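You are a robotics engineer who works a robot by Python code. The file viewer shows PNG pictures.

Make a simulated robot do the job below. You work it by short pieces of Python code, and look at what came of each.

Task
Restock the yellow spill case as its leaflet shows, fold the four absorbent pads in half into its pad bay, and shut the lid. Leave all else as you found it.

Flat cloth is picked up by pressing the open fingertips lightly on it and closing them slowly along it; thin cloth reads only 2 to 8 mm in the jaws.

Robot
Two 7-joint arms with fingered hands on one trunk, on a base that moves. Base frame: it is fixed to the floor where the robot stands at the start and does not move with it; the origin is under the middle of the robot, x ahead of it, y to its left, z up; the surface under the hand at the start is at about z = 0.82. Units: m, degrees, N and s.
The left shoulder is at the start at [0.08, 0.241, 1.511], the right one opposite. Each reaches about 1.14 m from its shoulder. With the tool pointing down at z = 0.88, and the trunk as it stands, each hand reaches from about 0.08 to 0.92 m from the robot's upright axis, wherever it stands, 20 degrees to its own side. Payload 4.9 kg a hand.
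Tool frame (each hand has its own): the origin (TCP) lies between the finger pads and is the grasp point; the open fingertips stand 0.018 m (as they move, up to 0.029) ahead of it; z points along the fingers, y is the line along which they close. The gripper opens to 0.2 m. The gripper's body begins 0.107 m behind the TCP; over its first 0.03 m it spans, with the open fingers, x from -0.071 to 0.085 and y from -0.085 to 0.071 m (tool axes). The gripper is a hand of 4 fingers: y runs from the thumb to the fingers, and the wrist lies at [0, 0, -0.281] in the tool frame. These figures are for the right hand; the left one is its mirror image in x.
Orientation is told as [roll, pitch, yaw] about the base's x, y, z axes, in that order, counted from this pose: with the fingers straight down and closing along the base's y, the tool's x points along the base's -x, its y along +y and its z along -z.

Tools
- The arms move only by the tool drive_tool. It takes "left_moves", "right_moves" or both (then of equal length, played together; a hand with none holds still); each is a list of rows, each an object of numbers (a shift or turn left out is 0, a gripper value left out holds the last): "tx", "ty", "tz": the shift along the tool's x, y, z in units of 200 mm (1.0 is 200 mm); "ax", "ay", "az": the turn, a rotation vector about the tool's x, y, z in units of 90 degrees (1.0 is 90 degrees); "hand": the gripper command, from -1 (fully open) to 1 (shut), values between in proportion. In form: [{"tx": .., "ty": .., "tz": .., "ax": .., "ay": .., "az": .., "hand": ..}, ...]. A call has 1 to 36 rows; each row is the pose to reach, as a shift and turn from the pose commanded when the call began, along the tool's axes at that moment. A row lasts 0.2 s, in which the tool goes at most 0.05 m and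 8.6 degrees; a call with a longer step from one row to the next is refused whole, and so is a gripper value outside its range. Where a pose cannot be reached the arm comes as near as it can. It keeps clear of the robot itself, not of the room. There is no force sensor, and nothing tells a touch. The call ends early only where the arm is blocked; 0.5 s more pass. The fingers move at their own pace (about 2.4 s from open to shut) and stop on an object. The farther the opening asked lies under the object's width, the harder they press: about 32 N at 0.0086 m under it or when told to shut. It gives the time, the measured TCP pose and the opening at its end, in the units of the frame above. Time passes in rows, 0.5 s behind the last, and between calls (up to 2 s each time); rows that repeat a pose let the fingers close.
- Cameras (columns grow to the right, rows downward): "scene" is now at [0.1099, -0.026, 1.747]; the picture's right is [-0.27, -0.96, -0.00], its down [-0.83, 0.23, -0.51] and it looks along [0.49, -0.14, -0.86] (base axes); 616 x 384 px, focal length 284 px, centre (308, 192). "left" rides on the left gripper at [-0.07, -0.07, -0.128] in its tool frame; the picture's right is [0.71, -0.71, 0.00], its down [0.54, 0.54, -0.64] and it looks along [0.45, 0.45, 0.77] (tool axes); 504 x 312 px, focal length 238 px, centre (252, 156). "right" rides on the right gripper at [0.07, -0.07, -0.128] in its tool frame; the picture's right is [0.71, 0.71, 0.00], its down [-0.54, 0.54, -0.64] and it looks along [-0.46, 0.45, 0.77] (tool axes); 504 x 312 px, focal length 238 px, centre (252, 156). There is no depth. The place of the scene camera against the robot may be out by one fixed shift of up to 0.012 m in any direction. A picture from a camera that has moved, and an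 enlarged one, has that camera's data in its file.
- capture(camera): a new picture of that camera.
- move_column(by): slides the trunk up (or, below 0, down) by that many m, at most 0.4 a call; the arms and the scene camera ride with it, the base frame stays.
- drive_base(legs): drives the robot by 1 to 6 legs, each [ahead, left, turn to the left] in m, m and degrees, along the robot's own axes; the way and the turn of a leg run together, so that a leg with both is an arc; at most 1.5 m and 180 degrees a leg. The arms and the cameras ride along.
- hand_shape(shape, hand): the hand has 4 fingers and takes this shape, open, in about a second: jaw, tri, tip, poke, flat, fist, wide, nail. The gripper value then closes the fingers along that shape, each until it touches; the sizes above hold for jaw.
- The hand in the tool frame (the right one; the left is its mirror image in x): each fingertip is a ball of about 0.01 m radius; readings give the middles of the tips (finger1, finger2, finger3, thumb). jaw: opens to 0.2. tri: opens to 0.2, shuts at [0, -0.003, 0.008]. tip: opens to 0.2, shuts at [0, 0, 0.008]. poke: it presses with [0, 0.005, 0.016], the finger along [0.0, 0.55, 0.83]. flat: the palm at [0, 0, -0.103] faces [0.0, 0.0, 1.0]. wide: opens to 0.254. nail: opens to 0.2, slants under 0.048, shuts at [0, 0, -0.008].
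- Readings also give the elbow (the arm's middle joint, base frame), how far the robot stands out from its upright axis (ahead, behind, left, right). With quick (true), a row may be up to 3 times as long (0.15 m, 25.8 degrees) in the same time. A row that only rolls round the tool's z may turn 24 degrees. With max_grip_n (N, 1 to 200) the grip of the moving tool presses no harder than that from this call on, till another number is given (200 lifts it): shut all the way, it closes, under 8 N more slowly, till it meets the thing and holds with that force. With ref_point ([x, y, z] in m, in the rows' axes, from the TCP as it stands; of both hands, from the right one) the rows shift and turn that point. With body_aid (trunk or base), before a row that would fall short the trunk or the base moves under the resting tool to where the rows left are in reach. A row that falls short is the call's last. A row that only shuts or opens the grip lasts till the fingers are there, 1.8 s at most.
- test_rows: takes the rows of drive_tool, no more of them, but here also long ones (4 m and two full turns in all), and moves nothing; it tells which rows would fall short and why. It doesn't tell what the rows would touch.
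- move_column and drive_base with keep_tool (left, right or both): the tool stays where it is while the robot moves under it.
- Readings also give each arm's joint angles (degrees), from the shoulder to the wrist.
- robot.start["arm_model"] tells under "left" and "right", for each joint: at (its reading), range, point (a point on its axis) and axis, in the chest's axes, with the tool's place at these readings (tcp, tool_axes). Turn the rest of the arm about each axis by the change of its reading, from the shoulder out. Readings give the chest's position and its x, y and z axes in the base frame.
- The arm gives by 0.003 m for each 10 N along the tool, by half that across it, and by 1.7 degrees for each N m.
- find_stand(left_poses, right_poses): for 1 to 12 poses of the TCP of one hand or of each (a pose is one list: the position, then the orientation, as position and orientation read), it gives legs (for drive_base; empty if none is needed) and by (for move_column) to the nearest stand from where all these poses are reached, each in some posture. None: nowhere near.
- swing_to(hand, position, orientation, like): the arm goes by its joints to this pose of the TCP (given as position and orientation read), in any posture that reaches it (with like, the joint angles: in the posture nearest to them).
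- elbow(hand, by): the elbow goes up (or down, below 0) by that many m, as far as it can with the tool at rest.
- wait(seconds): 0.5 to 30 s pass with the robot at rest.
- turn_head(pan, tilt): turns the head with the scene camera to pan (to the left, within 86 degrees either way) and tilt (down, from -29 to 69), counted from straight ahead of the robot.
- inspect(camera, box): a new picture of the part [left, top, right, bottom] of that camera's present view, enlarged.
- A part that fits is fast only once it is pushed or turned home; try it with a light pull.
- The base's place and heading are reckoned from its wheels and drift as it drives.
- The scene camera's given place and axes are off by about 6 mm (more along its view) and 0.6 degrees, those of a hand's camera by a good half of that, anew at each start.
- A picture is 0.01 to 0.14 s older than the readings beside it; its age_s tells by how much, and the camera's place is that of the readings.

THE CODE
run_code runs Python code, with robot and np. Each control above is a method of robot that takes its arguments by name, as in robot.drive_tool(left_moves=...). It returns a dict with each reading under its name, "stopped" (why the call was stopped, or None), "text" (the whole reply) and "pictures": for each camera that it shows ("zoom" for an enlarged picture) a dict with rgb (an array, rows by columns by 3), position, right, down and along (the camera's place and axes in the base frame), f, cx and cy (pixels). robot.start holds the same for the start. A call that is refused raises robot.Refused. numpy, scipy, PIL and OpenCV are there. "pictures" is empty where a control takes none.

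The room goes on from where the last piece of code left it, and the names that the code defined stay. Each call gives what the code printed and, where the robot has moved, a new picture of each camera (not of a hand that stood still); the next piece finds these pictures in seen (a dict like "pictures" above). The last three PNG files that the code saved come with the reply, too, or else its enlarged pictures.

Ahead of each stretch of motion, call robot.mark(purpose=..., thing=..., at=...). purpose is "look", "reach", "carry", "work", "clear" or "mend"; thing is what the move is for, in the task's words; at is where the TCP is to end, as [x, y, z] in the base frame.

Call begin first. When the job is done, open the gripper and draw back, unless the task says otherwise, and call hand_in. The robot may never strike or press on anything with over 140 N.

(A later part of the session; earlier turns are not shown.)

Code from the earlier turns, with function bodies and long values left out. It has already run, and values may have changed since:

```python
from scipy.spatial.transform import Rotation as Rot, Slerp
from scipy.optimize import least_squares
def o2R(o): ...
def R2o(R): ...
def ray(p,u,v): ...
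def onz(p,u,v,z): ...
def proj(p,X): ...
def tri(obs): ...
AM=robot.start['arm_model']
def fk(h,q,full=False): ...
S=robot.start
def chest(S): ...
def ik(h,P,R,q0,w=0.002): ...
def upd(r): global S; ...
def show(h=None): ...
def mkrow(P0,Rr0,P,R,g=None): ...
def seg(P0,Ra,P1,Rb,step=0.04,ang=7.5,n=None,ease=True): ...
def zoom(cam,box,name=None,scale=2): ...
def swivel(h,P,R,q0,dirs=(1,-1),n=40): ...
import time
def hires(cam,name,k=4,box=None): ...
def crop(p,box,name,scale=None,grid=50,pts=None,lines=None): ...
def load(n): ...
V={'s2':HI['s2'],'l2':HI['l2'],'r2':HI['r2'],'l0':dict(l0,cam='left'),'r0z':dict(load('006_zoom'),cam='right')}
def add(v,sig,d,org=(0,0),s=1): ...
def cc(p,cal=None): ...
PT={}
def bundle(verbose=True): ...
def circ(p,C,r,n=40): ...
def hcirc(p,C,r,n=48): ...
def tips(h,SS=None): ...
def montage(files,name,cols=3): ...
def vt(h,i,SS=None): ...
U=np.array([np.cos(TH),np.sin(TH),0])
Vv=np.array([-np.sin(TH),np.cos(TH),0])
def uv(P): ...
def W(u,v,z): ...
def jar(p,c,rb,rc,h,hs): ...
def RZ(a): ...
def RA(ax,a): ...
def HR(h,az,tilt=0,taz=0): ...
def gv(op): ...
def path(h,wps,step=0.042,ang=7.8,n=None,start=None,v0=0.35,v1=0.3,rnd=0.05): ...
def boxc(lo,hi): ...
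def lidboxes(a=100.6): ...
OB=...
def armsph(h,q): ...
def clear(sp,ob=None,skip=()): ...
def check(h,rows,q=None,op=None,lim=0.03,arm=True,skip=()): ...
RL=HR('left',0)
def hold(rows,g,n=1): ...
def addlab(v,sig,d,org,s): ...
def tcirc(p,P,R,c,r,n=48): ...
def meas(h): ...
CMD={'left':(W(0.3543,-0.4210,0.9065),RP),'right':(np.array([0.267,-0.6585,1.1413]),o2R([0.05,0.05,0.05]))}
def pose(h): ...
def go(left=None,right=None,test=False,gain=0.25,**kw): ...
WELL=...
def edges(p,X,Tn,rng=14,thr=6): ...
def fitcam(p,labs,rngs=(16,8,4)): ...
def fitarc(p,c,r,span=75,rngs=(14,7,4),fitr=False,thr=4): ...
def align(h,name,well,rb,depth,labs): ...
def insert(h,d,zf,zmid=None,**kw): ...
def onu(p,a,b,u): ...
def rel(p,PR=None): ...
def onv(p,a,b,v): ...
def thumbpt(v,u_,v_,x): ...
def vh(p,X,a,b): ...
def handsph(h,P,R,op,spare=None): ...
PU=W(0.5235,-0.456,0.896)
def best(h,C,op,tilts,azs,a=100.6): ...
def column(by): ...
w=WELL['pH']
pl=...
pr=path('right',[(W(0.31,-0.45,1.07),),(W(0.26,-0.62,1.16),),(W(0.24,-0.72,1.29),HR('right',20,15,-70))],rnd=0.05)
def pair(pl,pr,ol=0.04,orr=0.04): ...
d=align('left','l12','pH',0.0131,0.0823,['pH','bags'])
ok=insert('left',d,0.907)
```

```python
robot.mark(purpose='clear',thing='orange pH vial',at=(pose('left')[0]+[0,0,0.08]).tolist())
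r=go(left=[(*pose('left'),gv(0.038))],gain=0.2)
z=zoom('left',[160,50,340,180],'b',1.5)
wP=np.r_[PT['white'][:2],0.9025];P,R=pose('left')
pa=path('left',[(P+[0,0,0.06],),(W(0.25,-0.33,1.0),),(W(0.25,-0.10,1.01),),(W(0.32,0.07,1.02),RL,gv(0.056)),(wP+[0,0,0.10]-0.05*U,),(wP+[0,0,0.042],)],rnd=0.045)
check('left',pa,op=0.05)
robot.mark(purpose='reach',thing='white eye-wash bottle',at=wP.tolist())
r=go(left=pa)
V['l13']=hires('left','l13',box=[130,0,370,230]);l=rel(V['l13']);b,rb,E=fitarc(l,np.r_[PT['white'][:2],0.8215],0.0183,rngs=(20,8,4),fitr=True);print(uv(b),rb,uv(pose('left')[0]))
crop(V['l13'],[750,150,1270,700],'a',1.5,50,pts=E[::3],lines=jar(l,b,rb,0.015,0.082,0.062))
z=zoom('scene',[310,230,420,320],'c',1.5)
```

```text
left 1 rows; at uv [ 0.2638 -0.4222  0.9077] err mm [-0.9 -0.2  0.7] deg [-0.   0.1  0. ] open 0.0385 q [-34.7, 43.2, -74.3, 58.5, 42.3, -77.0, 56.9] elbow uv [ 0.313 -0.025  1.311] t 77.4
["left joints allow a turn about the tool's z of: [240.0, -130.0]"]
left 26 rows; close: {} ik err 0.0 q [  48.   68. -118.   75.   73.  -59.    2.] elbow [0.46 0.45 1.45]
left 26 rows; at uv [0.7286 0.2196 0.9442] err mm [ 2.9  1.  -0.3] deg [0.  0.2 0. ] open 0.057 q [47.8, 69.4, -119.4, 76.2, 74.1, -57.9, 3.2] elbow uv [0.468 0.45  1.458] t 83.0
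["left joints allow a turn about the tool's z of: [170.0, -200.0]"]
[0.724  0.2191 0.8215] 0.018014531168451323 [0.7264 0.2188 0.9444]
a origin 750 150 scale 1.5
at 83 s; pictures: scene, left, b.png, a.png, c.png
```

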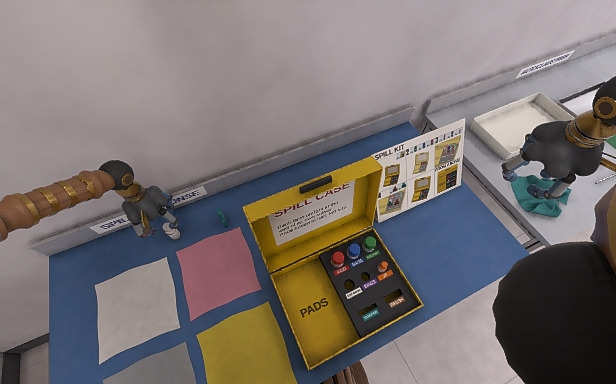

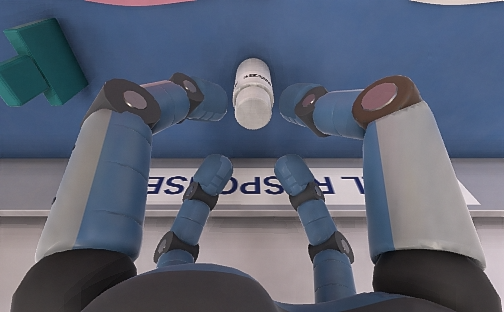

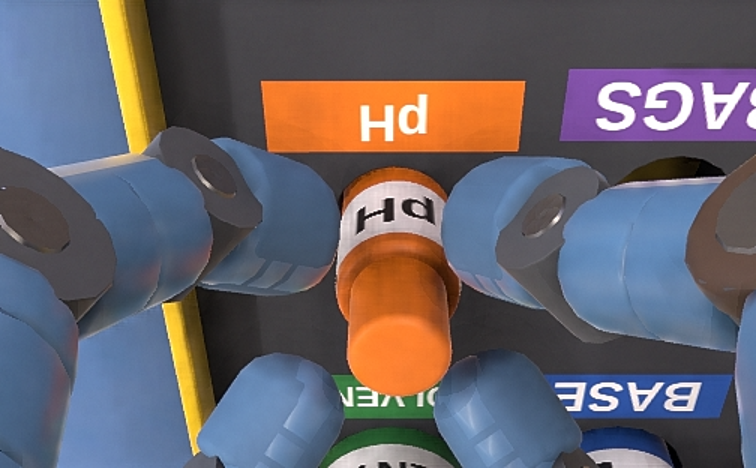

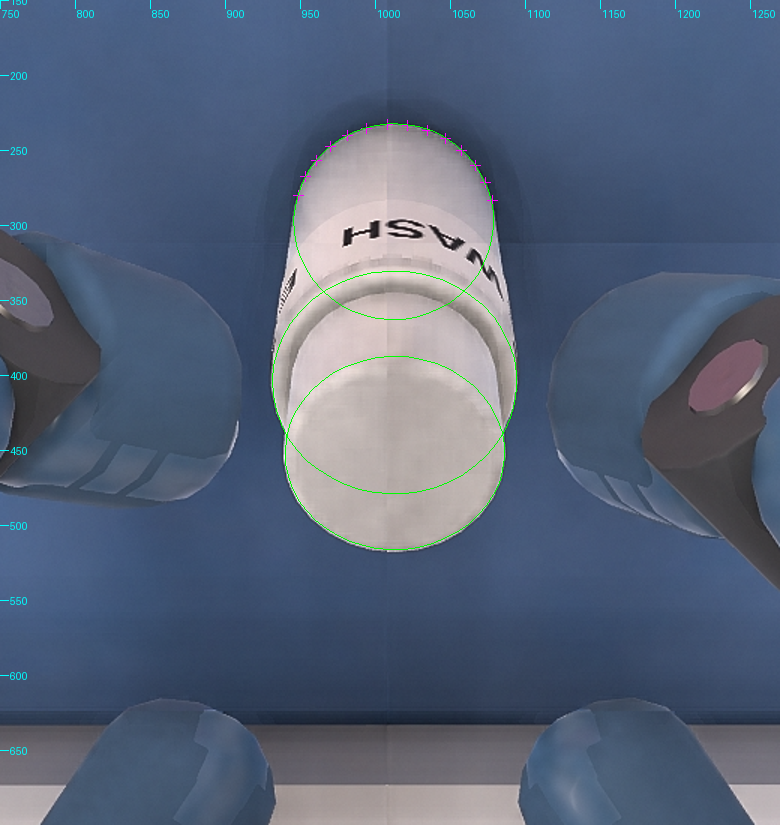

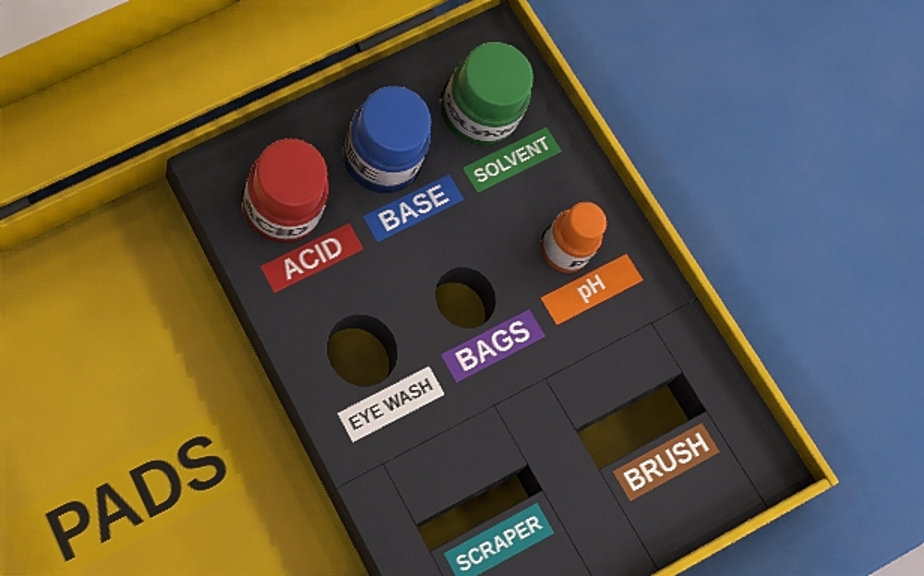

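```python
wP=np.r_[b[:2],0.9025]
r=go(left=hold(path('left',[(wP,RL)],step=0.025),1.0),max_grip_n=15);print(S['left_fingertips'])
if 0.02<S['left_opening']<0.036:
    w=WELL['eye']
    p2=path('left',[(wP+[0,0,0.05],),(W(0.6,0.18,1.02),),(W(0.31,0.07,1.02),),(W(0.25,-0.13,1.01),),(np.r_[w[:2],0.99],),(np.r_[w[:2],0.953],)],rnd=0.04)
    check('left',p2,op=0.028)
    robot.mark(purpose='carry',thing='white eye-wash bottle',at=[float(w[0]),float(w[1]),0.908])
    r=go(left=p2)
    d=align('left','l14','eye',0.018,0.0812,['pH','bags','eye'])
```

```text
left 4 rows; at uv [0.7248 0.2176 0.9009] err mm [ 0.8 -1.5 -1.6] deg [ 0.  -0.1  0. ] open 0.0262 q [46.0, 66.1, -120.6, 70.8, 73.5, -54.9, 1.4] elbow uv [0.466 0.432 1.432] t 85.9
["left joints allow a turn about the tool's z of: [170.0, -200.0]"]
[[-0.0236, 0.0002, 0.0069], [-0.0001, 0.0214, 0.0082], [0.0204, 0.0, 0.0082], [-0.0001, -0.022, 0.0079]]
left 23 rows; close: {} ik err 0.0 q [ -7.  38. -93.  90.  38. -88.  64.] elbow [0.37 0.11 1.28]
left 23 rows; at uv [ 0.2631 -0.2916  0.9535] err mm [-1.7  0.   0.5] deg [ 0.  -0.1  0. ] open 0.0259 q [-5.9, 36.1, -91.6, 90.8, 35.9, -89.7, 62.4] elbow uv [0.36  0.113 1.27 ] t 91.1
["left joints allow a turn about the tool's z of: [260.0, -130.0]"]
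camera fix mm [-0.2 -0.8  0.6] deg [-0.1   0.37 -0.01] edges 96 / 96 median res 0.7
bottom uv [ 0.2621 -0.2919  0.8719] well uv [ 0.2648 -0.2916  0.8564] move mm [2.7 0.3 0. ]
a origin 679 77 scale 1.5
at 91 s; pictures: scene, left, a.png
```

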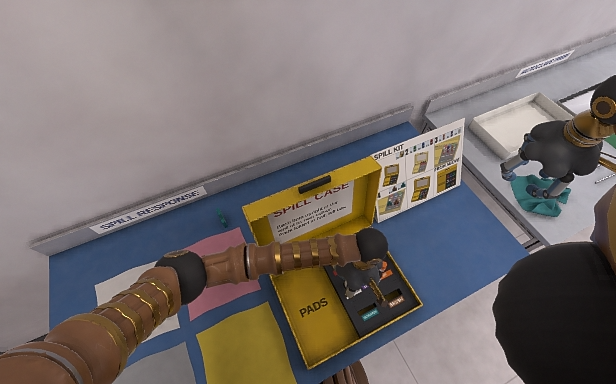

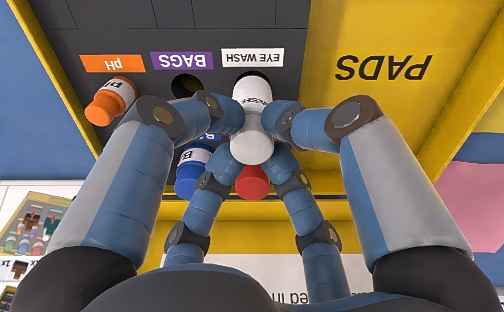

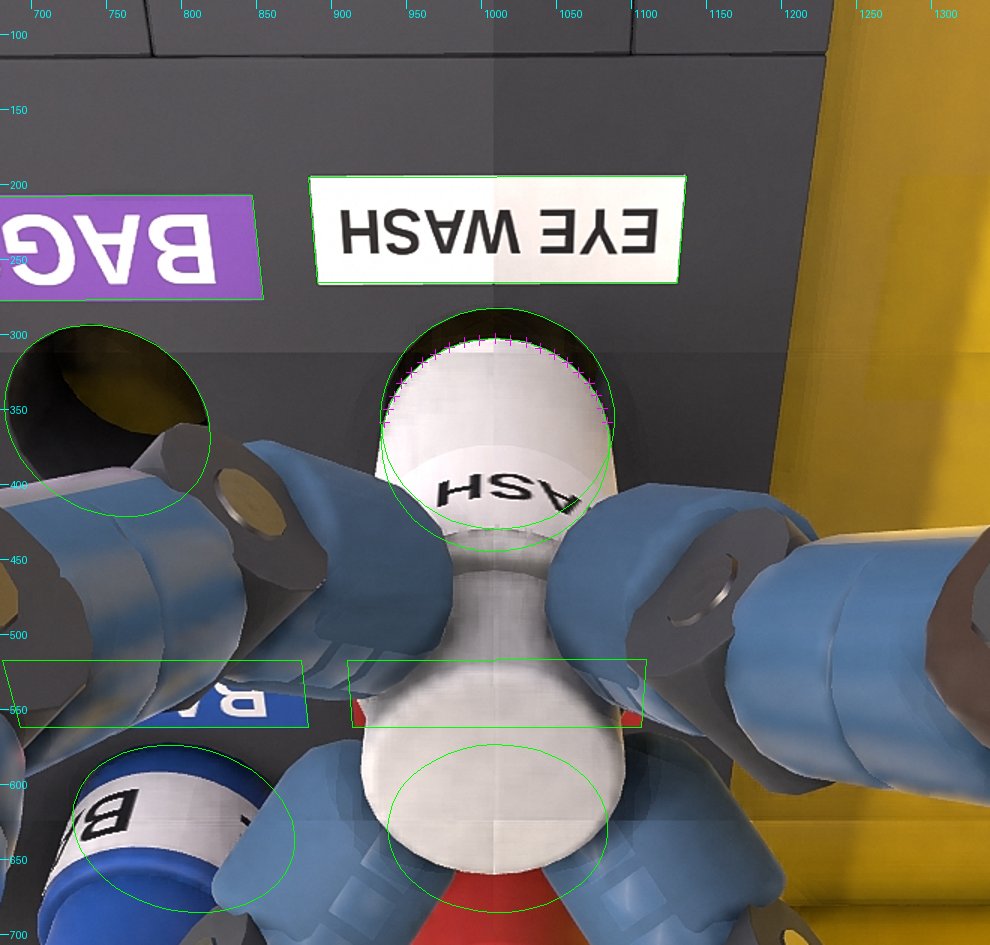

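```python
ok=insert('left',d,0.9085);print(ok)
if ok:
    robot.mark(purpose='clear',thing='white eye-wash bottle',at=(pose('left')[0]+[0,0,0.08]).tolist())
    r=go(left=[(*pose('left'),gv(0.046))],gain=0.2)
    P,R=pose('left');T=W(0.61,0.07,1.10)
    pa=path('left',[(P+[0,0,0.06],),(W(0.26,-0.20,1.01),),(W(0.28,0.03,1.04),HR('left',-20),gv(0.06)),(W(0.45,0.12,1.08),HR('left',-60)),(T,HR('left',-101,10,-101))],rnd=0.045)
    check('left',pa,op=0.055)
    robot.mark(purpose='reach',thing='brush',at=T.tolist())
    r=go(left=pa)
    V['l15']=hires('left','l15',box=[130,0,370,312]);crop(V['l15'],[650,400,1400,1100],'a',1.5,50)
```

```text
left 6 rows; at uv [ 0.2658 -0.2911  0.9094] err mm [-1.3  0.1  0.9] deg [ 0.1 -0.1  0. ] open 0.0259 q [-6.7, 34.3, -91.8, 85.2, 34.2, -85.0, 60.4] elbow uv [0.348 0.113 1.262] t 92.7
["left joints allow a turn about the tool's z of: [260.0, -130.0]"]
shift of the held thing in the picture px [-0.07  0.01] z short mm 0.9 [[-0.0236, 0.0002, 0.0069], [-0.0001, 0.0214, 0.0082], [0.0204, 0.0, 0.0082], [-0.0001, -0.0209, 0.0074]]
True
left 1 rows; at uv [ 0.2661 -0.291   0.9104] err mm [-1.1  0.3  1.9] deg [ 0.  -0.1  0. ] open 0.0454 q [-6.7, 34.3, -91.8, 85.3, 34.2, -85.0, 60.4] elbow uv [0.348 0.114 1.263] t 93.9
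["left joints allow a turn about the tool's z of: [260.0, -130.0]"]
left 21 rows; close: {} ik err 0.0 q [  42.   92. -127.  108.   85.  -45.  -71.] elbow [0.51 0.43 1.63]
left 21 rows; at uv [0.6124 0.0705 1.1006] err mm [2.4 0.5 0.6] deg [-0.2 -0.1  0.1] open 0.0595 q [40.9, 94.5, -129.3, 109.0, 85.6, -42.0, -69.9] elbow uv [0.52  0.43  1.642] t 99.2
["left joints allow a turn about the tool's z of: [100.0, -280.0]"]
a origin 650 400 scale 1.5
at 99 s; pictures: scene, left, a.png
```

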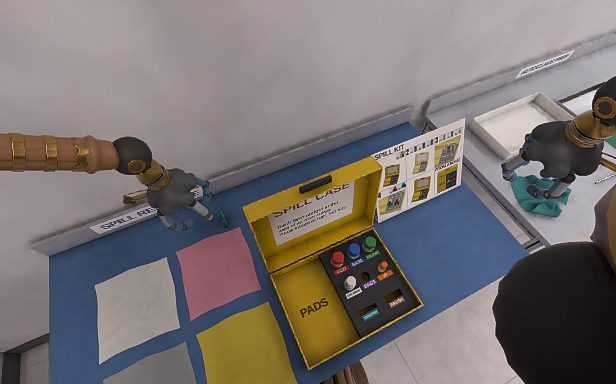

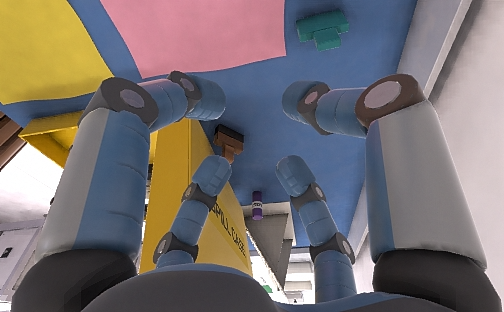

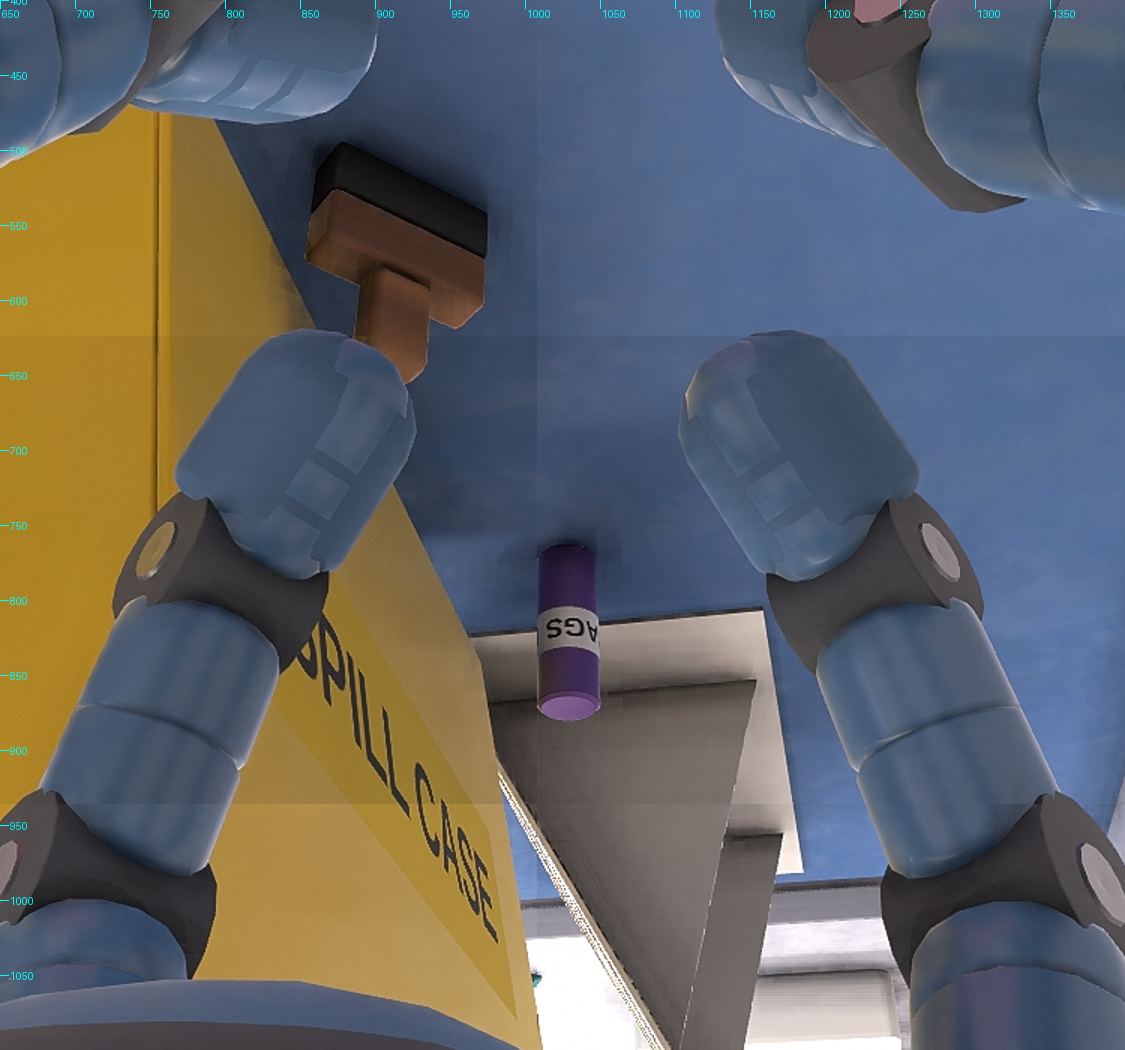

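```python
l=cc(V['l15']);l2c=cc(V['l2']);r2c=cc(V['r2'])
print('purple top',uv(tri([(l,1029.5,871),(r2c,983,894)])[0]),uv(onz(l,1029.5,871,0.904)),'foot',uv(onz(l,1027,762.5,0.8215)))
print('brush',uv(onz(l,877.5,494,0.8215)),uv(onz(l,974.5,542,0.8215)),uv(tri([(l,877.5,494),(l2c,783.5,838)])[0]))
print('gusset',uv(onz(l,1153.5,853,0.826)),'base',uv(onz(l,1158,806,0.826)),'lid low back right',uv(onv(l,970,842,-0.476)))
OB['strut']=boxc([0.5,-0.9,0.82],[0.61,-0.6,1.0])
T=W(0.44,-0.68,1.33);RT=HR('right',-60)
for q0 in([80,90,-120,120,80,-60,20],[85,70,-100,120,70,-90,20]):
    q,e,el=ik('right',T,RT,q0);print(q.round(),e,uv(el))
q,e,el=ik('right',T,RT,[80,90,-120,120,80,-60,20])
robot.mark(purpose='reach',thing='purple bags roll',at=PU.tolist())
try:
    r=upd(robot.swing_to(hand='right',position=T.tolist(),orientation=R2o(RT).tolist(),like=q.tolist()));CMD['right']=(T,RT);show('right');print(S['clock'])
except robot.Refused as e: print('refused',e)
```

```text
purple top [ 0.5242 -0.4533  0.9033] [ 0.5245 -0.4518  0.904 ] foot [ 0.5263 -0.4363  0.8215]
brush [ 0.4948 -0.145   0.8215] [ 0.5389 -0.1915  0.8215] [ 0.4961 -0.1423  0.8247]
gusset [ 0.6112 -0.601   0.826 ] base [ 0.6212 -0.516   0.826 ] lid low back right [ 0.4733 -0.476   0.8641]
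[  85.  104. -105.  105.  100.  -73.   22.] 1.407971379081195e-06 [ 0.0417 -0.6872  1.7264]
[ 87.  81. -85. 105.  82. -97.  22.] 1.0581857444626636e-06 [ 0.028  -0.6922  1.5638]
refused it found no way there; nothing moved
at 99 s; pictures: scene
```

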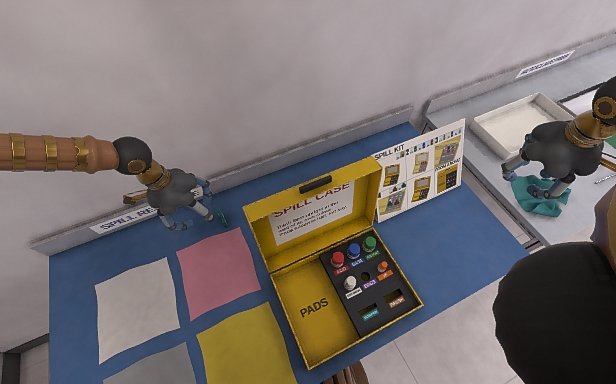

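```python
def fkv(h,Q):
    m=AM[h];N=len(Q);R=np.tile(np.eye(3),(N,1,1));t=np.zeros((N,3));pts=[]
    for i in range(7):
        a=np.array(m['axis'][i]);a=a/np.linalg.norm(a);p=np.array(m['point'][i]);pts.append(R@p+t)
        Ri=Rot.from_rotvec(np.outer(np.radians(Q[:,i]-m['at'][i]),a)).as_matrix();t=t+np.einsum('nij,nj->ni',R,p-Ri@p);R=R@Ri
    c,C=chest(S);return (R@np.array(m['tcp'])+t)@C.T+c,C@R@np.array(m['tool_axes']).T,np.stack(pts,1)@C.T+c
qa=np.array(S['right_joint angles']);rg=np.array(AM['right']['range']);Tend=W(0.50,-0.66,1.32)
def legs(qs,n=15):
    out=[]
    for a,b in zip(qs[:-1],qs[1:]): out.append(fkv('right',a+np.outer(np.linspace(0,1,n),b-a)))
    return out
def cost(x,k,det=False):
    qs=[qa]+list(x.reshape(k,7));r=[]
    for P,R,pts in legs(qs):
        d=P[-1]-P[0];t=np.clip((P-P[0])@d/(d@d+1e-9),0,1);dev=np.linalg.norm(P-P[0]-t[:,None]*d,axis=1)
        sink=min(P[0,2],P[-1,2])-P[:,2]
        r+=[np.maximum(dev-0.16,0)*30,np.maximum(sink-0.03,0)*30,np.maximum(1.2-P[:,2],0)*20,np.maximum(P@Vv+0.58,0)*20,np.maximum(P@U-0.62,0)*20,np.maximum(pts[:,3,1]+0.245,0)*20,np.maximum(pts[:,5]@Vv+0.40,0)*20,np.linalg.norm(np.diff(P,axis=0),axis=1)*3,(Rot.from_matrix(R[:-1]).inv()*Rot.from_matrix(R[1:])).magnitude()*0.4]
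        if det:print('leg dev',dev.max().round(3),'sink',sink.max().round(3),'len',np.linalg.norm(np.diff(P,axis=0),axis=1).sum().round(2),'\n tcp',[uv(p).round(2).tolist() for p in P[::2]],'\n elbow',[uv(p).round(2).tolist() for p in pts[::2,3]],'\n zdir',[uv(p).round(1).tolist() for p in R[::2,:,2]])
    r+=[(P[-1]-Tend)*3,Rot.from_matrix(R[-1]@RT.T).as_rotvec()*1.0,[max(0,1.5-pts[-1,3,2])*10,max(0,uv(pts[-1,3])[1]+0.55)*10],np.diff(np.array(qs),axis=0).ravel()*0.001]
    return np.concatenate(r)
sols=[]
for mids in([[30,0,30,110,0,-50,-20]],[[-20,-10,80,110,0,-50,-20]],[[70,5,-10,100,0,-40,-20]],[[-40,-5,100,110,0,-50,-20],[80,10,-20,110,10,-50,0]]):
    k=len(mids)+1;x0=np.r_[np.ravel(mids),[80,81,-90,105,82,-90,22]].astype(float)
    so=least_squares(cost,x0,args=(k,),bounds=(np.tile(rg[:,0]+4,k),np.tile(rg[:,1]-4,k)),max_nfev=120);sols.append((so.cost,k,so.x));print(round(so.cost,3),so.x.round().reshape(k,7).tolist())
for c_,k,x in sorted(sols,key=lambda a:a[0])[:2]: print(c_);cost(x,k,True)
```

```text
0.33 [[15.0, -17.0, 96.0, 143.0, 91.0, -109.0, -56.0], [77.0, 69.0, -61.0, 101.0, 73.0, -111.0, 19.0]]
0.317 [[14.0, -20.0, 75.0, 141.0, 58.0, -111.0, -67.0], [78.0, 69.0, -65.0, 99.0, 72.0, -111.0, 16.0]]
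0.33 [[15.0, -17.0, 96.0, 143.0, 91.0, -109.0, -56.0], [77.0, 69.0, -61.0, 101.0, 73.0, -111.0, 19.0]]
0.06 [[-38.0, -1.0, 99.0, 139.0, 25.0, -108.0, -81.0], [97.0, 6.0, -45.0, 134.0, 33.0, -108.0, -43.0], [79.0, 72.0, -77.0, 101.0, 73.0, -105.0, 23.0]]
0.05964215363890622
leg dev 0.026 sink 0.01 len 0.12 
 tcp [[0.24, -0.72, 1.29], [0.24, -0.7, 1.27], [0.25, -0.69, 1.25], [0.26, -0.68, 1.24], [0.27, -0.67, 1.24], [0.28, -0.66, 1.24], [0.29, -0.66, 1.24], [0.29, -0.66, 1.25]] 
 elbow [[-0.17, -0.59, 1.42], [-0.17, -0.55, 1.37], [-0.16, -0.5, 1.32], [-0.13, -0.46, 1.27], [-0.1, -0.41, 1.24], [-0.06, -0.37, 1.21], [-0.01, -0.33, 1.19], [0.04, -0.29, 1.18]] 
 zdir [[0.1, -0.2, -1.0], [0.2, -0.2, -1.0], [0.2, -0.2, -0.9], [0.3, -0.2, -0.9], [0.4, -0.2, -0.9], [0.4, -0.2, -0.9], [0.5, -0.3, -0.8], [0.5, -0.3, -0.8]]
leg dev 0.014 sink 0.004 len 0.11 
 tcp [[0.29, -0.66, 1.25], [0.31, -0.64, 1.24], [0.33, -0.64, 1.24], [0.35, -0.63, 1.25], [0.36, -0.63, 1.25], [0.37, -0.63, 1.26], [0.38, -0.63, 1.26], [0.38, -0.62, 1.25]] 
 elbow [[0.04, -0.29, 1.18], [0.05, -0.29, 1.18], [0.06, -0.29, 1.18], [0.07, -0.29, 1.19], [0.07, -0.3, 1.19], [0.07, -0.31, 1.19], [0.06, -0.32, 1.19], [0.05, -0.33, 1.19]] 
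 zdir [[0.5, -0.3, -0.8], [0.5, -0.3, -0.8], [0.6, -0.2, -0.8], [0.6, -0.2, -0.8], [0.6, -0.2, -0.8], [0.6, -0.2, -0.8], [0.6, -0.1, -0.8], [0.6, -0.1, -0.8]]
leg dev 0.039 sink 0.0 len 0.17 
 tcp [[0.38, -0.62, 1.25], [0.41, -0.62, 1.26], [0.44, -0.62, 1.27], [0.46, -0.62, 1.27], [0.48, -0.62, 1.28], [0.49, -0.63, 1.29], [0.49, -0.64, 1.3], [0.49, -0.66, 1.32]] 
 elbow [[0.05, -0.33, 1.19], [0.03, -0.39, 1.21], [0.03, -0.46, 1.23], [0.03, -0.52, 1.27], [0.04, -0.57, 1.32], [0.05, -0.62, 1.37], [0.07, -0.65, 1.43], [0.09, -0.67, 1.5]] 
 zdir [[0.6, -0.1, -0.8], [0.6, -0.1, -0.8], [0.5, 0.0, -0.9], [0.4, 0.1, -0.9], [0.3, 0.1, -0.9], [0.2, 0.1, -1.0], [0.1, 0.0, -1.0], [0.0, -0.0, -1.0]]
0.31746646677036877
leg dev 0.036 sink 0.031 len 0.25 
 tcp [[0.24, -0.72, 1.29], [0.18, -0.7, 1.25], [0.14, -0.67, 1.23], [0.11, -0.64, 1.21], [0.1, -0.62, 1.2], [0.1, -0.6, 1.2], [0.1, -0.6, 1.21], [0.09, -0.6, 1.23]] 
 elbow [[-0.17, -0.59, 1.42], [-0.21, -0.52, 1.38], [-0.23, -0.46, 1.34], [-0.24, -0.39, 1.31], [-0.22, -0.33, 1.27], [-0.19, -0.28, 1.25], [-0.15, -0.25, 1.22], [-0.11, -0.23, 1.21]] 
 zdir [[0.1, -0.2, -1.0], [0.1, -0.2, -1.0], [0.1, -0.1, -1.0], [0.2, -0.0, -1.0], [0.3, -0.0, -1.0], [0.4, -0.0, -0.9], [0.5, -0.1, -0.9], [0.5, -0.2, -0.8]]
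leg dev 0.16 sink 0.003 len 0.72 
 tcp [[0.09, -0.6, 1.23], [0.25, -0.6, 1.24], [0.38, -0.6, 1.3], [0.48, -0.59, 1.38], [0.54, -0.58, 1.45], [0.57, -0.58, 1.47], [0.56, -0.62, 1.44], [0.49, -0.7, 1.38]] 
 elbow [[-0.11, -0.23, 1.21], [-0.0, -0.26, 1.18], [0.08, -0.32, 1.19], [0.14, -0.4, 1.22], [0.17, -0.48, 1.27], [0.17, -0.56, 1.33], [0.14, -0.62, 1.41], [0.09, -0.67, 1.49]] 
 zdir [[0.5, -0.2, -0.8], [0.8, -0.0, -0.7], [0.8, 0.2, -0.5], [0.8, 0.3, -0.5], [0.8, 0.3, -0.5], [0.6, 0.3, -0.7], [0.4, 0.2, -0.9], [0.1, 0.0, -1.0]]
at 99 s; pictures: none, as the robot has not moved
```

```python
c_,k,x=sorted(sols,key=lambda a:a[0])[0];QS=x.reshape(k,7)
robot.mark(purpose='reach',thing='purple bags roll',at=PU.tolist())
for q in QS:
    P,R,_=fkv('right',q[None]);P=P[0];R=Rot.from_matrix(R[0]).as_matrix()
    try:
        r=upd(robot.swing_to(hand='right',position=P.tolist(),orientation=R2o(R).tolist(),like=q.tolist()));CMD['right']=(P,R);show('right');print(S['clock'],q.round())
    except robot.Refused as e: print('refused',e);break
    if r['stopped'] or np.abs(np.array(S['right_joint angles'])-q).max()>30: break
```

```text
right [0.4009, -0.596, 1.246] [22.6, -29.3, -60.6] open 0.052 jaw q [-36.5, -35.4, 81.0, 140.2, 40.1, -88.2, -50.2] elbow [-0.0995, -0.4231, 1.264]
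101.6 [ -38.   -1.   99.  139.   25. -108.  -81.]
at 102 s; pictures: scene, right
```

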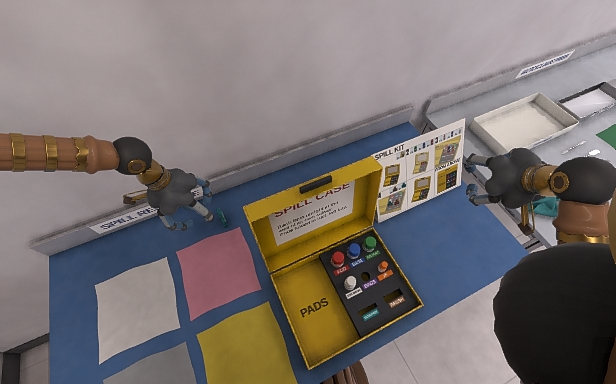

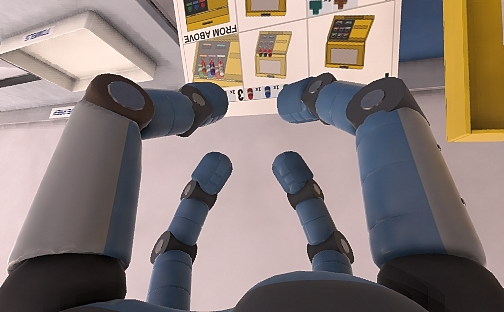

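```python
qa=np.array(S['right_joint angles'])
def cost2(x,k,det=False):
    q=x.reshape(k,7);return np.r_[cost(x,k,det),np.maximum(22-np.abs(q[:,1]),0)*0.1]
sols=[]
for mids in([],[[90,25,-50,125,30,-100,-20]],[[40,25,20,120,0,-90,-20]],[[20,-25,20,140,0,-70,-20]],[[20,-25,20,140,0,-70,-20],[70,25,-20,120,10,-90,0]]):
    k=len(mids)+1;x0=np.r_[np.ravel(mids),[80,81,-90,105,82,-90,22]].astype(float)
    so=least_squares(cost2,x0,args=(k,),bounds=(np.tile(rg[:,0]+10,k),np.tile(rg[:,1]-8,k)),max_nfev=150);sols.append((so.cost,k,so.x));print(round(so.cost,3),so.x.round().reshape(k,7).tolist())
for c_,k,x in sorted(sols,key=lambda a:a[0])[:3]: print(c_);cost(x,k,True)
print(r['text'][-600:])
```

```text
1.969 [[99.0, 63.0, -20.0, 139.0, 77.0, -105.0, 12.0]]
0.177 [[60.0, 22.0, 16.0, 139.0, 61.0, -105.0, -30.0], [80.0, 71.0, -73.0, 102.0, 74.0, -105.0, 21.0]]
0.177 [[60.0, 22.0, 16.0, 139.0, 61.0, -105.0, -30.0], [80.0, 71.0, -73.0, 102.0, 74.0, -105.0, 21.0]]
Traceback (most recent call last):
  File "code45", line 7, in <module>
    so=least_squares(cost2,x0,args=(k,),bounds=(np.tile(rg[:,0]+10,k),np.tile(rg[:,1]-8,k)),max_nfev=150);sols.append((so.cost,k,so.x));print(round(so.cost,3),so.x.round().reshape(k,7).tolist())
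ValueError: Initial guess is outside of provided bounds
at 102 s; pictures: none, as the robot has not moved
```

```python
for mids in([[20,-25,20,135,0,-70,-20]],[[20,-25,20,135,0,-70,-20],[70,25,-20,120,10,-90,0]]):
    k=len(mids)+1;x0=np.r_[np.ravel(mids),[80,81,-90,105,82,-90,22]].astype(float)
    so=least_squares(cost2,x0,args=(k,),bounds=(np.tile(rg[:,0]+10,k),np.tile(rg[:,1]-8,k)),max_nfev=150);sols.append((so.cost,k,so.x));print(round(so.cost,3),so.x.round().reshape(k,7).tolist())
seen_=[]
for c_,k,x in sorted(sols,key=lambda a:a[0])[:4]:
    if round(c_,3) in seen_:continue
    seen_.append(round(c_,3));print(c_,x.round().reshape(k,7).tolist());cost(x,k,True)
```

```text
0.316 [[13.0, -21.0, 68.0, 139.0, 61.0, -102.0, -48.0], [81.0, 69.0, -63.0, 101.0, 73.0, -105.0, 16.0]]
0.059 [[-1.0, -22.0, 54.0, 139.0, 48.0, -70.0, -48.0], [78.0, 22.0, -32.0, 122.0, 47.0, -105.0, -22.0], [78.0, 71.0, -76.0, 100.0, 73.0, -105.0, 22.0]]
0.05875754454914287 [[-1.0, -22.0, 54.0, 139.0, 48.0, -70.0, -48.0], [78.0, 22.0, -32.0, 122.0, 47.0, -105.0, -22.0], [78.0, 71.0, -76.0, 100.0, 73.0, -105.0, 22.0]]
leg dev 0.027 sink 0.016 len 0.09 
 tcp [[0.29, -0.65, 1.25], [0.29, -0.64, 1.24], [0.3, -0.63, 1.23], [0.31, -0.63, 1.23], [0.32, -0.62, 1.24], [0.33, -0.62, 1.24], [0.34, -0.62, 1.25], [0.35, -0.62, 1.26]] 
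 elbow [[-0.17, -0.4, 1.26], [-0.17, -0.37, 1.25], [-0.16, -0.35, 1.24], [-0.16, -0.33, 1.24], [-0.15, -0.31, 1.23], [-0.14, -0.29, 1.22], [-0.12, -0.27, 1.21], [-0.11, -0.26, 1.21]] 
 zdir [[0.5, -0.3, -0.8], [0.6, -0.3, -0.8], [0.6, -0.3, -0.8], [0.6, -0.3, -0.7], [0.7, -0.2, -0.7], [0.7, -0.3, -0.6], [0.8, -0.3, -0.6], [0.8, -0.3, -0.5]]
leg dev 0.078 sink 0.014 len 0.26 
 tcp [[0.35, -0.62, 1.26], [0.39, -0.6, 1.25], [0.43, -0.58, 1.26], [0.47, -0.58, 1.28], [0.49, -0.59, 1.3], [0.5, -0.6, 1.32], [0.49, -0.63, 1.32], [0.46, -0.66, 1.31]] 
 elbow [[-0.11, -0.26, 1.21], [-0.06, -0.24, 1.19], [-0.0, -0.25, 1.18], [0.04, -0.27, 1.18], [0.07, -0.3, 1.19], [0.09, -0.35, 1.2], [0.09, -0.4, 1.21], [0.07, -0.45, 1.23]] 
 zdir [[0.8, -0.3, -0.5], [0.8, -0.2, -0.5], [0.9, -0.1, -0.5], [0.9, -0.1, -0.5], [0.9, -0.0, -0.5], [0.8, 0.0, -0.5], [0.8, 0.0, -0.6], [0.7, 0.0, -0.7]]
leg dev 0.052 sink 0.0 len 0.14 
 tcp [[0.46, -0.66, 1.31], [0.49, -0.65, 1.33], [0.52, -0.63, 1.34], [0.53, -0.63, 1.34], [0.53, -0.62, 1.34], [0.53, -0.63, 1.33], [0.52, -0.64, 1.33], [0.5, -0.66, 1.32]] 
 elbow [[0.07, -0.45, 1.23], [0.07, -0.49, 1.26], [0.08, -0.53, 1.29], [0.08, -0.57, 1.32], [0.09, -0.61, 1.36], [0.09, -0.63, 1.41], [0.09, -0.66, 1.45], [0.09, -0.67, 1.5]] 
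 zdir [[0.7, 0.0, -0.7], [0.6, 0.1, -0.8], [0.6, 0.1, -0.8], [0.5, 0.1, -0.9], [0.4, 0.1, -0.9], [0.3, 0.1, -1.0], [0.1, 0.1, -1.0], [0.0, 0.0, -1.0]]
0.1772332886653536 [[60.0, 22.0, 16.0, 139.0, 61.0, -105.0, -30.0], [80.0, 71.0, -73.0, 102.0, 74.0, -105.0, 21.0]]
leg dev 0.096 sink 0.032 len 0.44 
 tcp [[0.29, -0.65, 1.25], [0.29, -0.61, 1.22], [0.32, -0.58, 1.22], [0.35, -0.58, 1.26], [0.37, -0.6, 1.31], [0.38, -0.63, 1.38], [0.36, -0.67, 1.45], [0.33, -0.7, 1.52]] 
 elbow [[-0.17, -0.4, 1.26], [-0.14, -0.33, 1.23], [-0.09, -0.28, 1.2], [-0.03, -0.27, 1.19], [0.03, -0.28, 1.18], [0.08, -0.32, 1.19], [0.1, -0.38, 1.21], [0.1, -0.44, 1.23]] 
 zdir [[0.5, -0.3, -0.8], [0.6, -0.2, -0.8], [0.7, -0.1, -0.7], [0.8, -0.1, -0.6], [0.8, -0.1, -0.5], [0.9, -0.1, -0.4], [0.9, -0.2, -0.4], [0.9, -0.3, -0.3]]
leg dev 0.16 sink 0.0 len 0.44 
 tcp [[0.33, -0.7, 1.52], [0.4, -0.68, 1.54], [0.46, -0.66, 1.55], [0.51, -0.63, 1.54], [0.54, -0.62, 1.51], [0.55, -0.61, 1.46], [0.54, -0.63, 1.41], [0.5, -0.67, 1.35]] 
 elbow [[0.1, -0.44, 1.23], [0.11, -0.49, 1.26], [0.12, -0.53, 1.29], [0.12, -0.57, 1.33], [0.12, -0.6, 1.37], [0.11, -0.63, 1.41], [0.1, -0.66, 1.45], [0.08, -0.67, 1.5]] 
 zdir [[0.9, -0.3, -0.3], [0.9, -0.1, -0.4], [0.9, 0.0, -0.4], [0.8, 0.1, -0.6], [0.7, 0.1, -0.7], [0.5, 0.1, -0.8], [0.3, 0.1, -0.9], [0.1, 0.0, -1.0]]
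0.31638740603127985 [[13.0, -21.0, 68.0, 139.0, 61.0, -102.0, -48.0], [81.0, 69.0, -63.0, 101.0, 73.0, -105.0, 16.0]]
leg dev 0.017 sink 0.008 len 0.15 
 tcp [[0.29, -0.65, 1.25], [0.26, -0.65, 1.24], [0.24, -0.64, 1.23], [0.21, -0.63, 1.22], [0.2, -0.62, 1.22], [0.18, -0.62, 1.22], [0.17, -0.61, 1.22], [0.15, -0.61, 1.22]] 
 elbow [[-0.17, -0.4, 1.26], [-0.17, -0.37, 1.25], [-0.17, -0.34, 1.25], [-0.17, -0.31, 1.24], [-0.16, -0.28, 1.23], [-0.14, -0.26, 1.22], [-0.13, -0.24, 1.22], [-0.11, -0.23, 1.21]] 
 zdir [[0.5, -0.3, -0.8], [0.5, -0.3, -0.8], [0.5, -0.2, -0.8], [0.5, -0.2, -0.8], [0.5, -0.2, -0.8], [0.6, -0.2, -0.8], [0.6, -0.1, -0.8], [0.6, -0.1, -0.8]]
leg dev 0.161 sink 0.0 len 0.69 
 tcp [[0.15, -0.61, 1.22], [0.3, -0.59, 1.24], [0.42, -0.59, 1.31], [0.51, -0.58, 1.4], [0.56, -0.58, 1.46], [0.58, -0.59, 1.48], [0.57, -0.62, 1.46], [0.51, -0.7, 1.4]] 
 elbow [[-0.11, -0.23, 1.21], [-0.01, -0.25, 1.19], [0.08, -0.31, 1.19], [0.14, -0.39, 1.22], [0.17, -0.47, 1.27], [0.16, -0.56, 1.33], [0.13, -0.63, 1.41], [0.07, -0.67, 1.49]] 
 zdir [[0.6, -0.1, -0.8], [0.8, 0.0, -0.6], [0.9, 0.2, -0.4], [0.9, 0.3, -0.4], [0.8, 0.3, -0.5], [0.7, 0.3, -0.6], [0.5, 0.2, -0.8], [0.2, 0.0, -1.0]]
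at 102 s; pictures: none, as the robot has not moved
```

```python
def cost3(q,det=False):
    (P,R,pts),=legs([qa,q]);d=P[-1]-P[0];t=np.clip((P-P[0])@d/(d@d+1e-9),0,1);dev=np.linalg.norm(P-P[0]-t[:,None]*d,axis=1);sink=min(P[0,2],P[-1,2])-P[:,2]
    if det:print('dev',dev.max().round(3),'sink',sink.max().round(3),'\n tcp',[uv(p).round(2).tolist() for p in P[::2]],'\n elbow',[p.round(2).tolist() for p in pts[::2,3]],'\n zdir',[uv(p).round(1).tolist() for p in R[::2,:,2]])
    return np.r_[np.maximum(dev-0.15,0)*30,np.maximum(sink-0.03,0)*30,np.maximum(P@Vv+0.56,0)*20,np.maximum(P@U-0.6,0)*20,np.maximum(pts[:,3,1]+0.26,0)*20,(P[-1]-W(0.45,-0.68,1.35))*2,max(0,35-q[1])*0.1,max(0,q[2]+20)*0.03,Rot.from_matrix(R[-1]@RT.T).as_rotvec()*0.3]
so=least_squares(cost3,[78,35,-32,122,47,-100,-22],bounds=(rg[:,0]+10,rg[:,1]-10));q=so.x;print(q.round());cost3(q,True)
P,R,_=fkv('right',q[None]);P=P[0];R=Rot.from_matrix(R[0]).as_matrix()
try:
    r=upd(robot.swing_to(hand='right',position=P.tolist(),orientation=R2o(R).tolist(),like=q.tolist()));CMD['right']=(P,R);show('right');print(S['clock'])
except robot.Refused as e: print('refused',e)
```

```text
[ 88.  35. -20. 137.  66. -96.  -4.]
dev 0.146 sink 0.037 
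 tcp [[0.29, -0.65, 1.25], [0.31, -0.59, 1.21], [0.36, -0.56, 1.23], [0.41, -0.57, 1.3], [0.44, -0.6, 1.39], [0.43, -0.64, 1.48], [0.41, -0.67, 1.55], [0.36, -0.7, 1.58]] 
 elbow [[-0.1, -0.42, 1.26], [-0.07, -0.33, 1.22], [-0.01, -0.27, 1.19], [0.07, -0.26, 1.18], [0.13, -0.3, 1.19], [0.17, -0.37, 1.21], [0.16, -0.45, 1.24], [0.11, -0.53, 1.29]] 
 zdir [[0.5, -0.3, -0.8], [0.6, -0.1, -0.8], [0.7, -0.1, -0.7], [0.9, -0.1, -0.5], [0.9, -0.1, -0.4], [1.0, -0.1, -0.3], [1.0, -0.2, -0.3], [0.9, -0.2, -0.3]]
refused it found no way there; nothing moved
at 102 s; pictures: scene
```

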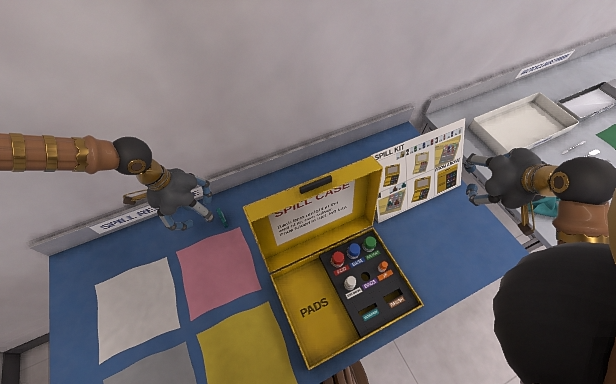

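```python
def trows(h,wps,n=30):
    p=path(h,wps,n=n);r=robot.test_rows(**{h+'_moves':[mkrow(*pose(h),*x) for x in p]});print(r['text'].split('\n')[0][:700]);return r
P,R=pose('right')
r=trows('right',[(W(0.85,-0.55,1.3),HR('right',-20,60,0))]);print(r.keys())
r=trows('right',[(W(0.5,-0.3,1.3),HR('right',0,60,0)),(W(0.85,-0.3,1.3),HR('right',0,60,0))])
r=trows('right',[(W(0.55,-0.1,1.35),HR('right',0,70,20)),(W(0.7,0.2,1.35),HR('right',0,70,30))])
r=trows('right',[(W(0.3,-0.7,1.1),HR('right',-30,20,-60)),(W(0.6,-0.7,1.05),HR('right',-30,20,0)),(W(0.7,-0.4,1.05),HR('right',-30,20,0))])
r=trows('right',[(W(0.5,-0.65,1.3),HR('right',-60,20,0)),(W(0.65,-0.5,1.25),HR('right',-60,0,0))])
for u_ in (0.3,0.2,0.1,0.0): print(u_,end=' ');r=trows('right',[(W(u_,-0.62,1.1),HR('right',-90,0,0)),(W(u_,-0.0,1.0),HR('right',-60,10,90))],n=32)
```

```text
right hand would fall short: row 25, 26, 27, 28, 29, 30 (row 25: joint 1, 2 at its end (1 is at the shoulder); short by 0.018 m and 1.0 degrees; another posture of the arm reaches the last pose; with body_aid the robot looks for a place from which the rows are in reach)
dict_keys(['stopped', 'text', 'right hand would fall short', 'right fingertips at the last pose, as now bent (base frame)', 'pictures'])
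right hand would fall short: row 5, 6, 7, 8, 9, 10, 11, 12, 13, 14, 15, 16, 17, 18, 19, 20 (row 5: joint 4 at its end (1 is at the shoulder); short by 0.009 m and 1.0 degrees; another posture of the arm reaches the last pose; with body_aid the robot looks for a place from which the rows are in reach)
right hand would fall short: row 4, 5, 6, 7, 8, 9, 10, 11, 12, 13, 14, 15, 16, 17, 18, 19, 20, 21, 22, 23, 24, 25, 26, 27, 28, 29, 30 (row 4: joint 4 at its end (1 is at the shoulder); short by 0.013 m and 1.0 degrees; the last pose is in reach with the trunk moved by -0.2 m; with body_aid the robot looks for a place from which the rows are in reach)
right hand would fall short: row 21, 22, 23, 24, 25, 26, 27, 28, 29, 30 (row 21: joint 1 at its end (1 is at the shoulder); short by 0.01 m and 0.0 degrees; another posture of the arm reaches the last pose; with body_aid the robot looks for a place from which the rows are in reach)
right hand would fall short: row 22, 23, 24, 25, 26, 27, 28, 29, 30 (row 22: joint 1, 2 at its end (1 is at the shoulder); short by 0.005 m and 1.0 degrees; another posture of the arm reaches the last pose; with body_aid the robot looks for a place from which the rows are in reach)
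0.3 every row is in reach
0.2 every row is in reach
0.1 right hand would fall short: row 21, 22, 23, 24, 25, 26, 27 (row 21: joint 4 at its end (1 is at the shoulder); short by 0.034 m and 2.0 degrees; another posture of the arm reaches the last pose; with body_aid the robot looks for a place from which the rows are in reach)
0.0 right hand would fall short: row 20, 21, 22, 23, 24, 25, 26, 27, 28, 29, 30, 31, 32 (row 20: joint 4 at its end (1 is at the shoulder); short by 0.012 m and 1.0 degrees; no clear posture reaches the last pose from here; it does with the base -0.071 m ahead and 0.071 to the left; it does with the tool turned by [3.0, 29.0, 5.0] degrees about the base axes; with body_aid the robot looks for a place from which the rows are in reach)
at 102 s; pictures: scene
```

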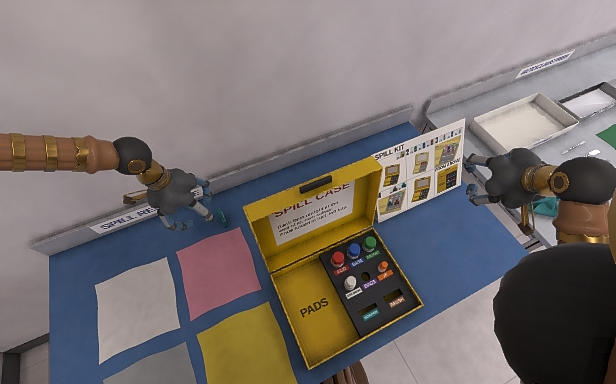

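```python
import io,contextlib,itertools
def tr(h,wps,n=34):
    p=path(h,wps,n=n);r=robot.test_rows(**{h+'_moves':[mkrow(*pose(h),*x) for x in p]});return r['text'].split('\n')[0],p
END=(W(0.68,-0.45,1.32),HR('right',-60,10,0))
t=time.time();res=[]
for u_,v_,z_,ln in itertools.product((0.3,0.42,0.55),(-0.25,-0.4,-0.55),(1.1,1.2,1.3),(25,45,65)):
    Rv=HR('right',-20,ln,0);wr=W(u_,v_,z_)-0.281*Rv[:,2];dd=np.linalg.norm(wr-np.array([0.08,-0.241,1.63]))
    if not 0.3<dd<0.45: continue
    wps=[(W(u_,v_,z_),Rv),(W(0.62,min(v_,-0.35),1.33),HR('right',-30,ln*0.8,0)),END]
    p=path('right',wps,n=20);m=min(min(clear(handsph('right',a,b,0.05)).values()) for a,b,_ in p)
    if m<0.02: continue
    tx,p=tr('right',wps);res.append((u_,v_,z_,ln,round(dd,2),round(m,2),tx[:130]));print(res[-1])
print(time.time()-t)
```

```text
(0.3, -0.25, 1.2, 65, np.float64(0.31), 0.04, 'right hand would fall short: row 4, 5, 6, 7, 8, 9, 10, 11, 12, 13, 14, 15, 16, 17, 18, 19, 20, 21, 22, 23, 24, 25, 26 (row 4: join')
(0.3, -0.4, 1.2, 65, np.float64(0.35), 0.05, 'right hand would fall short: row 13, 14, 15, 16, 17, 18, 19 (row 13: joint 4 at its end (1 is at the shoulder); short by 0.027 m a')
(0.3, -0.55, 1.1, 25, np.float64(0.43), 0.04, 'right hand would fall short: row 25, 26, 27, 28, 29, 30, 31, 32, 33, 34 (row 25: joint 1, 2 at its end (1 is at the shoulder); sho')
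(0.3, -0.55, 1.2, 25, np.float64(0.37), 0.08, 'right hand would fall short: row 24, 25, 26, 27, 28, 29, 30, 31, 32, 33, 34 (row 24: joint 1, 2 at its end (1 is at the shoulder);')
(0.3, -0.55, 1.2, 45, np.float64(0.38), 0.07, 'every row is in reach')
(0.3, -0.55, 1.2, 65, np.float64(0.43), 0.07, 'every row is in reach')
(0.3, -0.55, 1.3, 25, np.float64(0.34), 0.12, 'right hand would fall short: row 24, 25, 26, 27, 28, 29, 30, 31, 32, 33, 34 (row 24: joint 1, 2 at its end (1 is at the shoulder);')
(0.3, -0.55, 1.3, 45, np.float64(0.33), 0.12, 'right hand would fall short: row 25, 26, 27, 28, 29, 30, 31, 32, 33, 34 (row 25: joint 1, 2 at its end (1 is at the shoulder); sho')
(0.3, -0.55, 1.3, 65, np.float64(0.37), 0.12, 'every row is in reach')
(0.42, -0.4, 1.2, 25, np.float64(0.35), 0.03, 'right hand would fall short: row 22, 23, 24, 25, 26, 27, 28, 29, 30, 31, 32, 33, 34 (row 22: joint 1, 2 at its end (1 is at the sh')
(0.42, -0.4, 1.2, 45, np.float64(0.33), 0.02, 'every row is in reach')
(0.42, -0.4, 1.3, 25, np.float64(0.31), 0.1, 'right hand would fall short: row 8, 9, 10, 11, 12, 13, 14, 15, 16, 22, 23, 24, 25, 26, 27, 28, 29, 30, 31, 32, 33, 34 (row 8: join')
(0.42, -0.55, 1.2, 25, np.float64(0.44), 0.05, 'right hand would fall short: row 23, 24, 25, 26, 27, 28, 29, 30, 31, 32, 33, 34 (row 23: joint 1, 2 at its end (1 is at the should')
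(0.42, -0.55, 1.2, 45, np.float64(0.42), 0.04, 'every row is in reach')
(0.42, -0.55, 1.2, 65, np.float64(0.45), 0.04, 'every row is in reach')
(0.42, -0.55, 1.3, 25, np.float64(0.41), 0.11, 'right hand would fall short: row 23, 24, 25, 26, 27, 28, 29, 30, 31, 32, 33, 34 (row 23: joint 1, 2 at its end (1 is at the should')
(0.42, -0.55, 1.3, 45, np.float64(0.37), 0.11, 'right hand would fall short: row 25, 26, 27, 28, 29, 30, 31, 32, 33, 34 (row 25: joint 1, 2 at its end (1 is at the shoulder); sho')
(0.42, -0.55, 1.3, 65, np.float64(0.39), 0.11, 'every row is in reach')
(0.55, -0.25, 1.3, 25, np.float64(0.4), 0.06, 'right hand would fall short: row 8, 9, 10, 11, 12, 13, 14, 18, 19, 20, 21, 22, 23, 24, 25, 26, 27, 28, 29, 30, 31, 32, 33, 34 (row')
(0.55, -0.25, 1.3, 45, np.float64(0.34), 0.06, 'right hand would fall short: row 7, 8, 9, 10, 11, 12, 13, 14, 15, 16, 17, 18, 19, 20, 21 (row 7: joint 4 at its end (1 is at the s')
(0.55, -0.25, 1.3, 65, np.float64(0.33), 0.05, 'right hand would fall short: row 6, 7, 8, 9, 10, 11, 12, 13, 14, 15, 16, 17, 18, 19, 20, 21 (row 6: joint 4 at its end (1 is at th')
(0.55, -0.4, 1.3, 25, np.float64(0.43), 0.08, 'right hand would fall short: row 21, 22, 23, 24, 25, 26, 27, 28, 29, 30, 31, 32, 33, 34 (row 21: joint 1, 2 at its end (1 is at th')
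(0.55, -0.4, 1.3, 45, np.float64(0.37), 0.07, 'every row is in reach')
(0.55, -0.4, 1.3, 65, np.float64(0.36), 0.07, 'every row is in reach')
(0.55, -0.55, 1.3, 65, np.float64(0.45), 0.1, 'right hand would fall short: row 26, 27, 28, 29, 30, 31, 32, 33, 34 (row 26: joint 1, 2 at its end (1 is at the shoulder); short b')
15.399321556091309
at 102 s; pictures: scene
```

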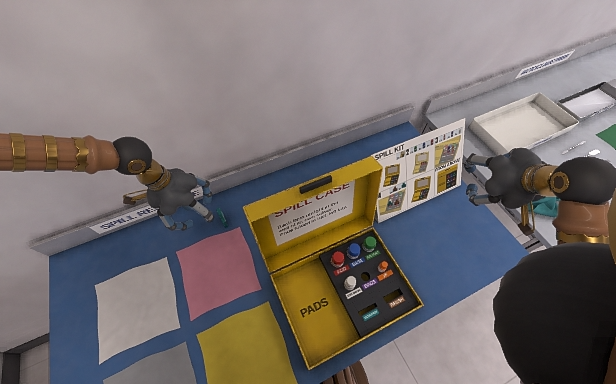

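```python
wps=[(W(0.40,-0.55,1.25),HR('right',-25,62,0)),(W(0.66,-0.50,1.32),HR('right',-35,50,0))]
p=path('right',wps);p2=path('right',[END],start=p[-1][:2]);print(len(p),len(p2))
r=go(right=p+p2,test=True);check('right',p,arm=False,lim=0.08)
if 'every row' in r['text']:
    r=go(right=p)
```

```text
13 8
21 rows: every row is in reach
right fingertips at the last pose, as now bent (base frame): [[0.751, -0.293, 1.314], [0.783, -0.332, 1.318], [0.745, -0.364, 1.311], [0.712, -0.325, 1.306]]
right 13 rows; close: {'lid_R': (0.072, 6), 'lid_F': (0.072, 6)} ik err 0 q [-36. -35.  81. 140.  40. -88. -50.] elbow 
right 13 rows; at uv [ 0.6592 -0.4982  1.3182] err mm [-0.8  1.8 -1.8] deg [-0.1  0.2 -0.2] open 0.052 q [-23.2, 26.0, 53.9, 122.4, 12.1, -99.7, -48.5] elbow uv [ 0.259 -0.232  1.24 ] t 105.6
["right joints allow a turn about the tool's z of: [320.0, -140.0]"]
at 106 s; pictures: scene, right
```

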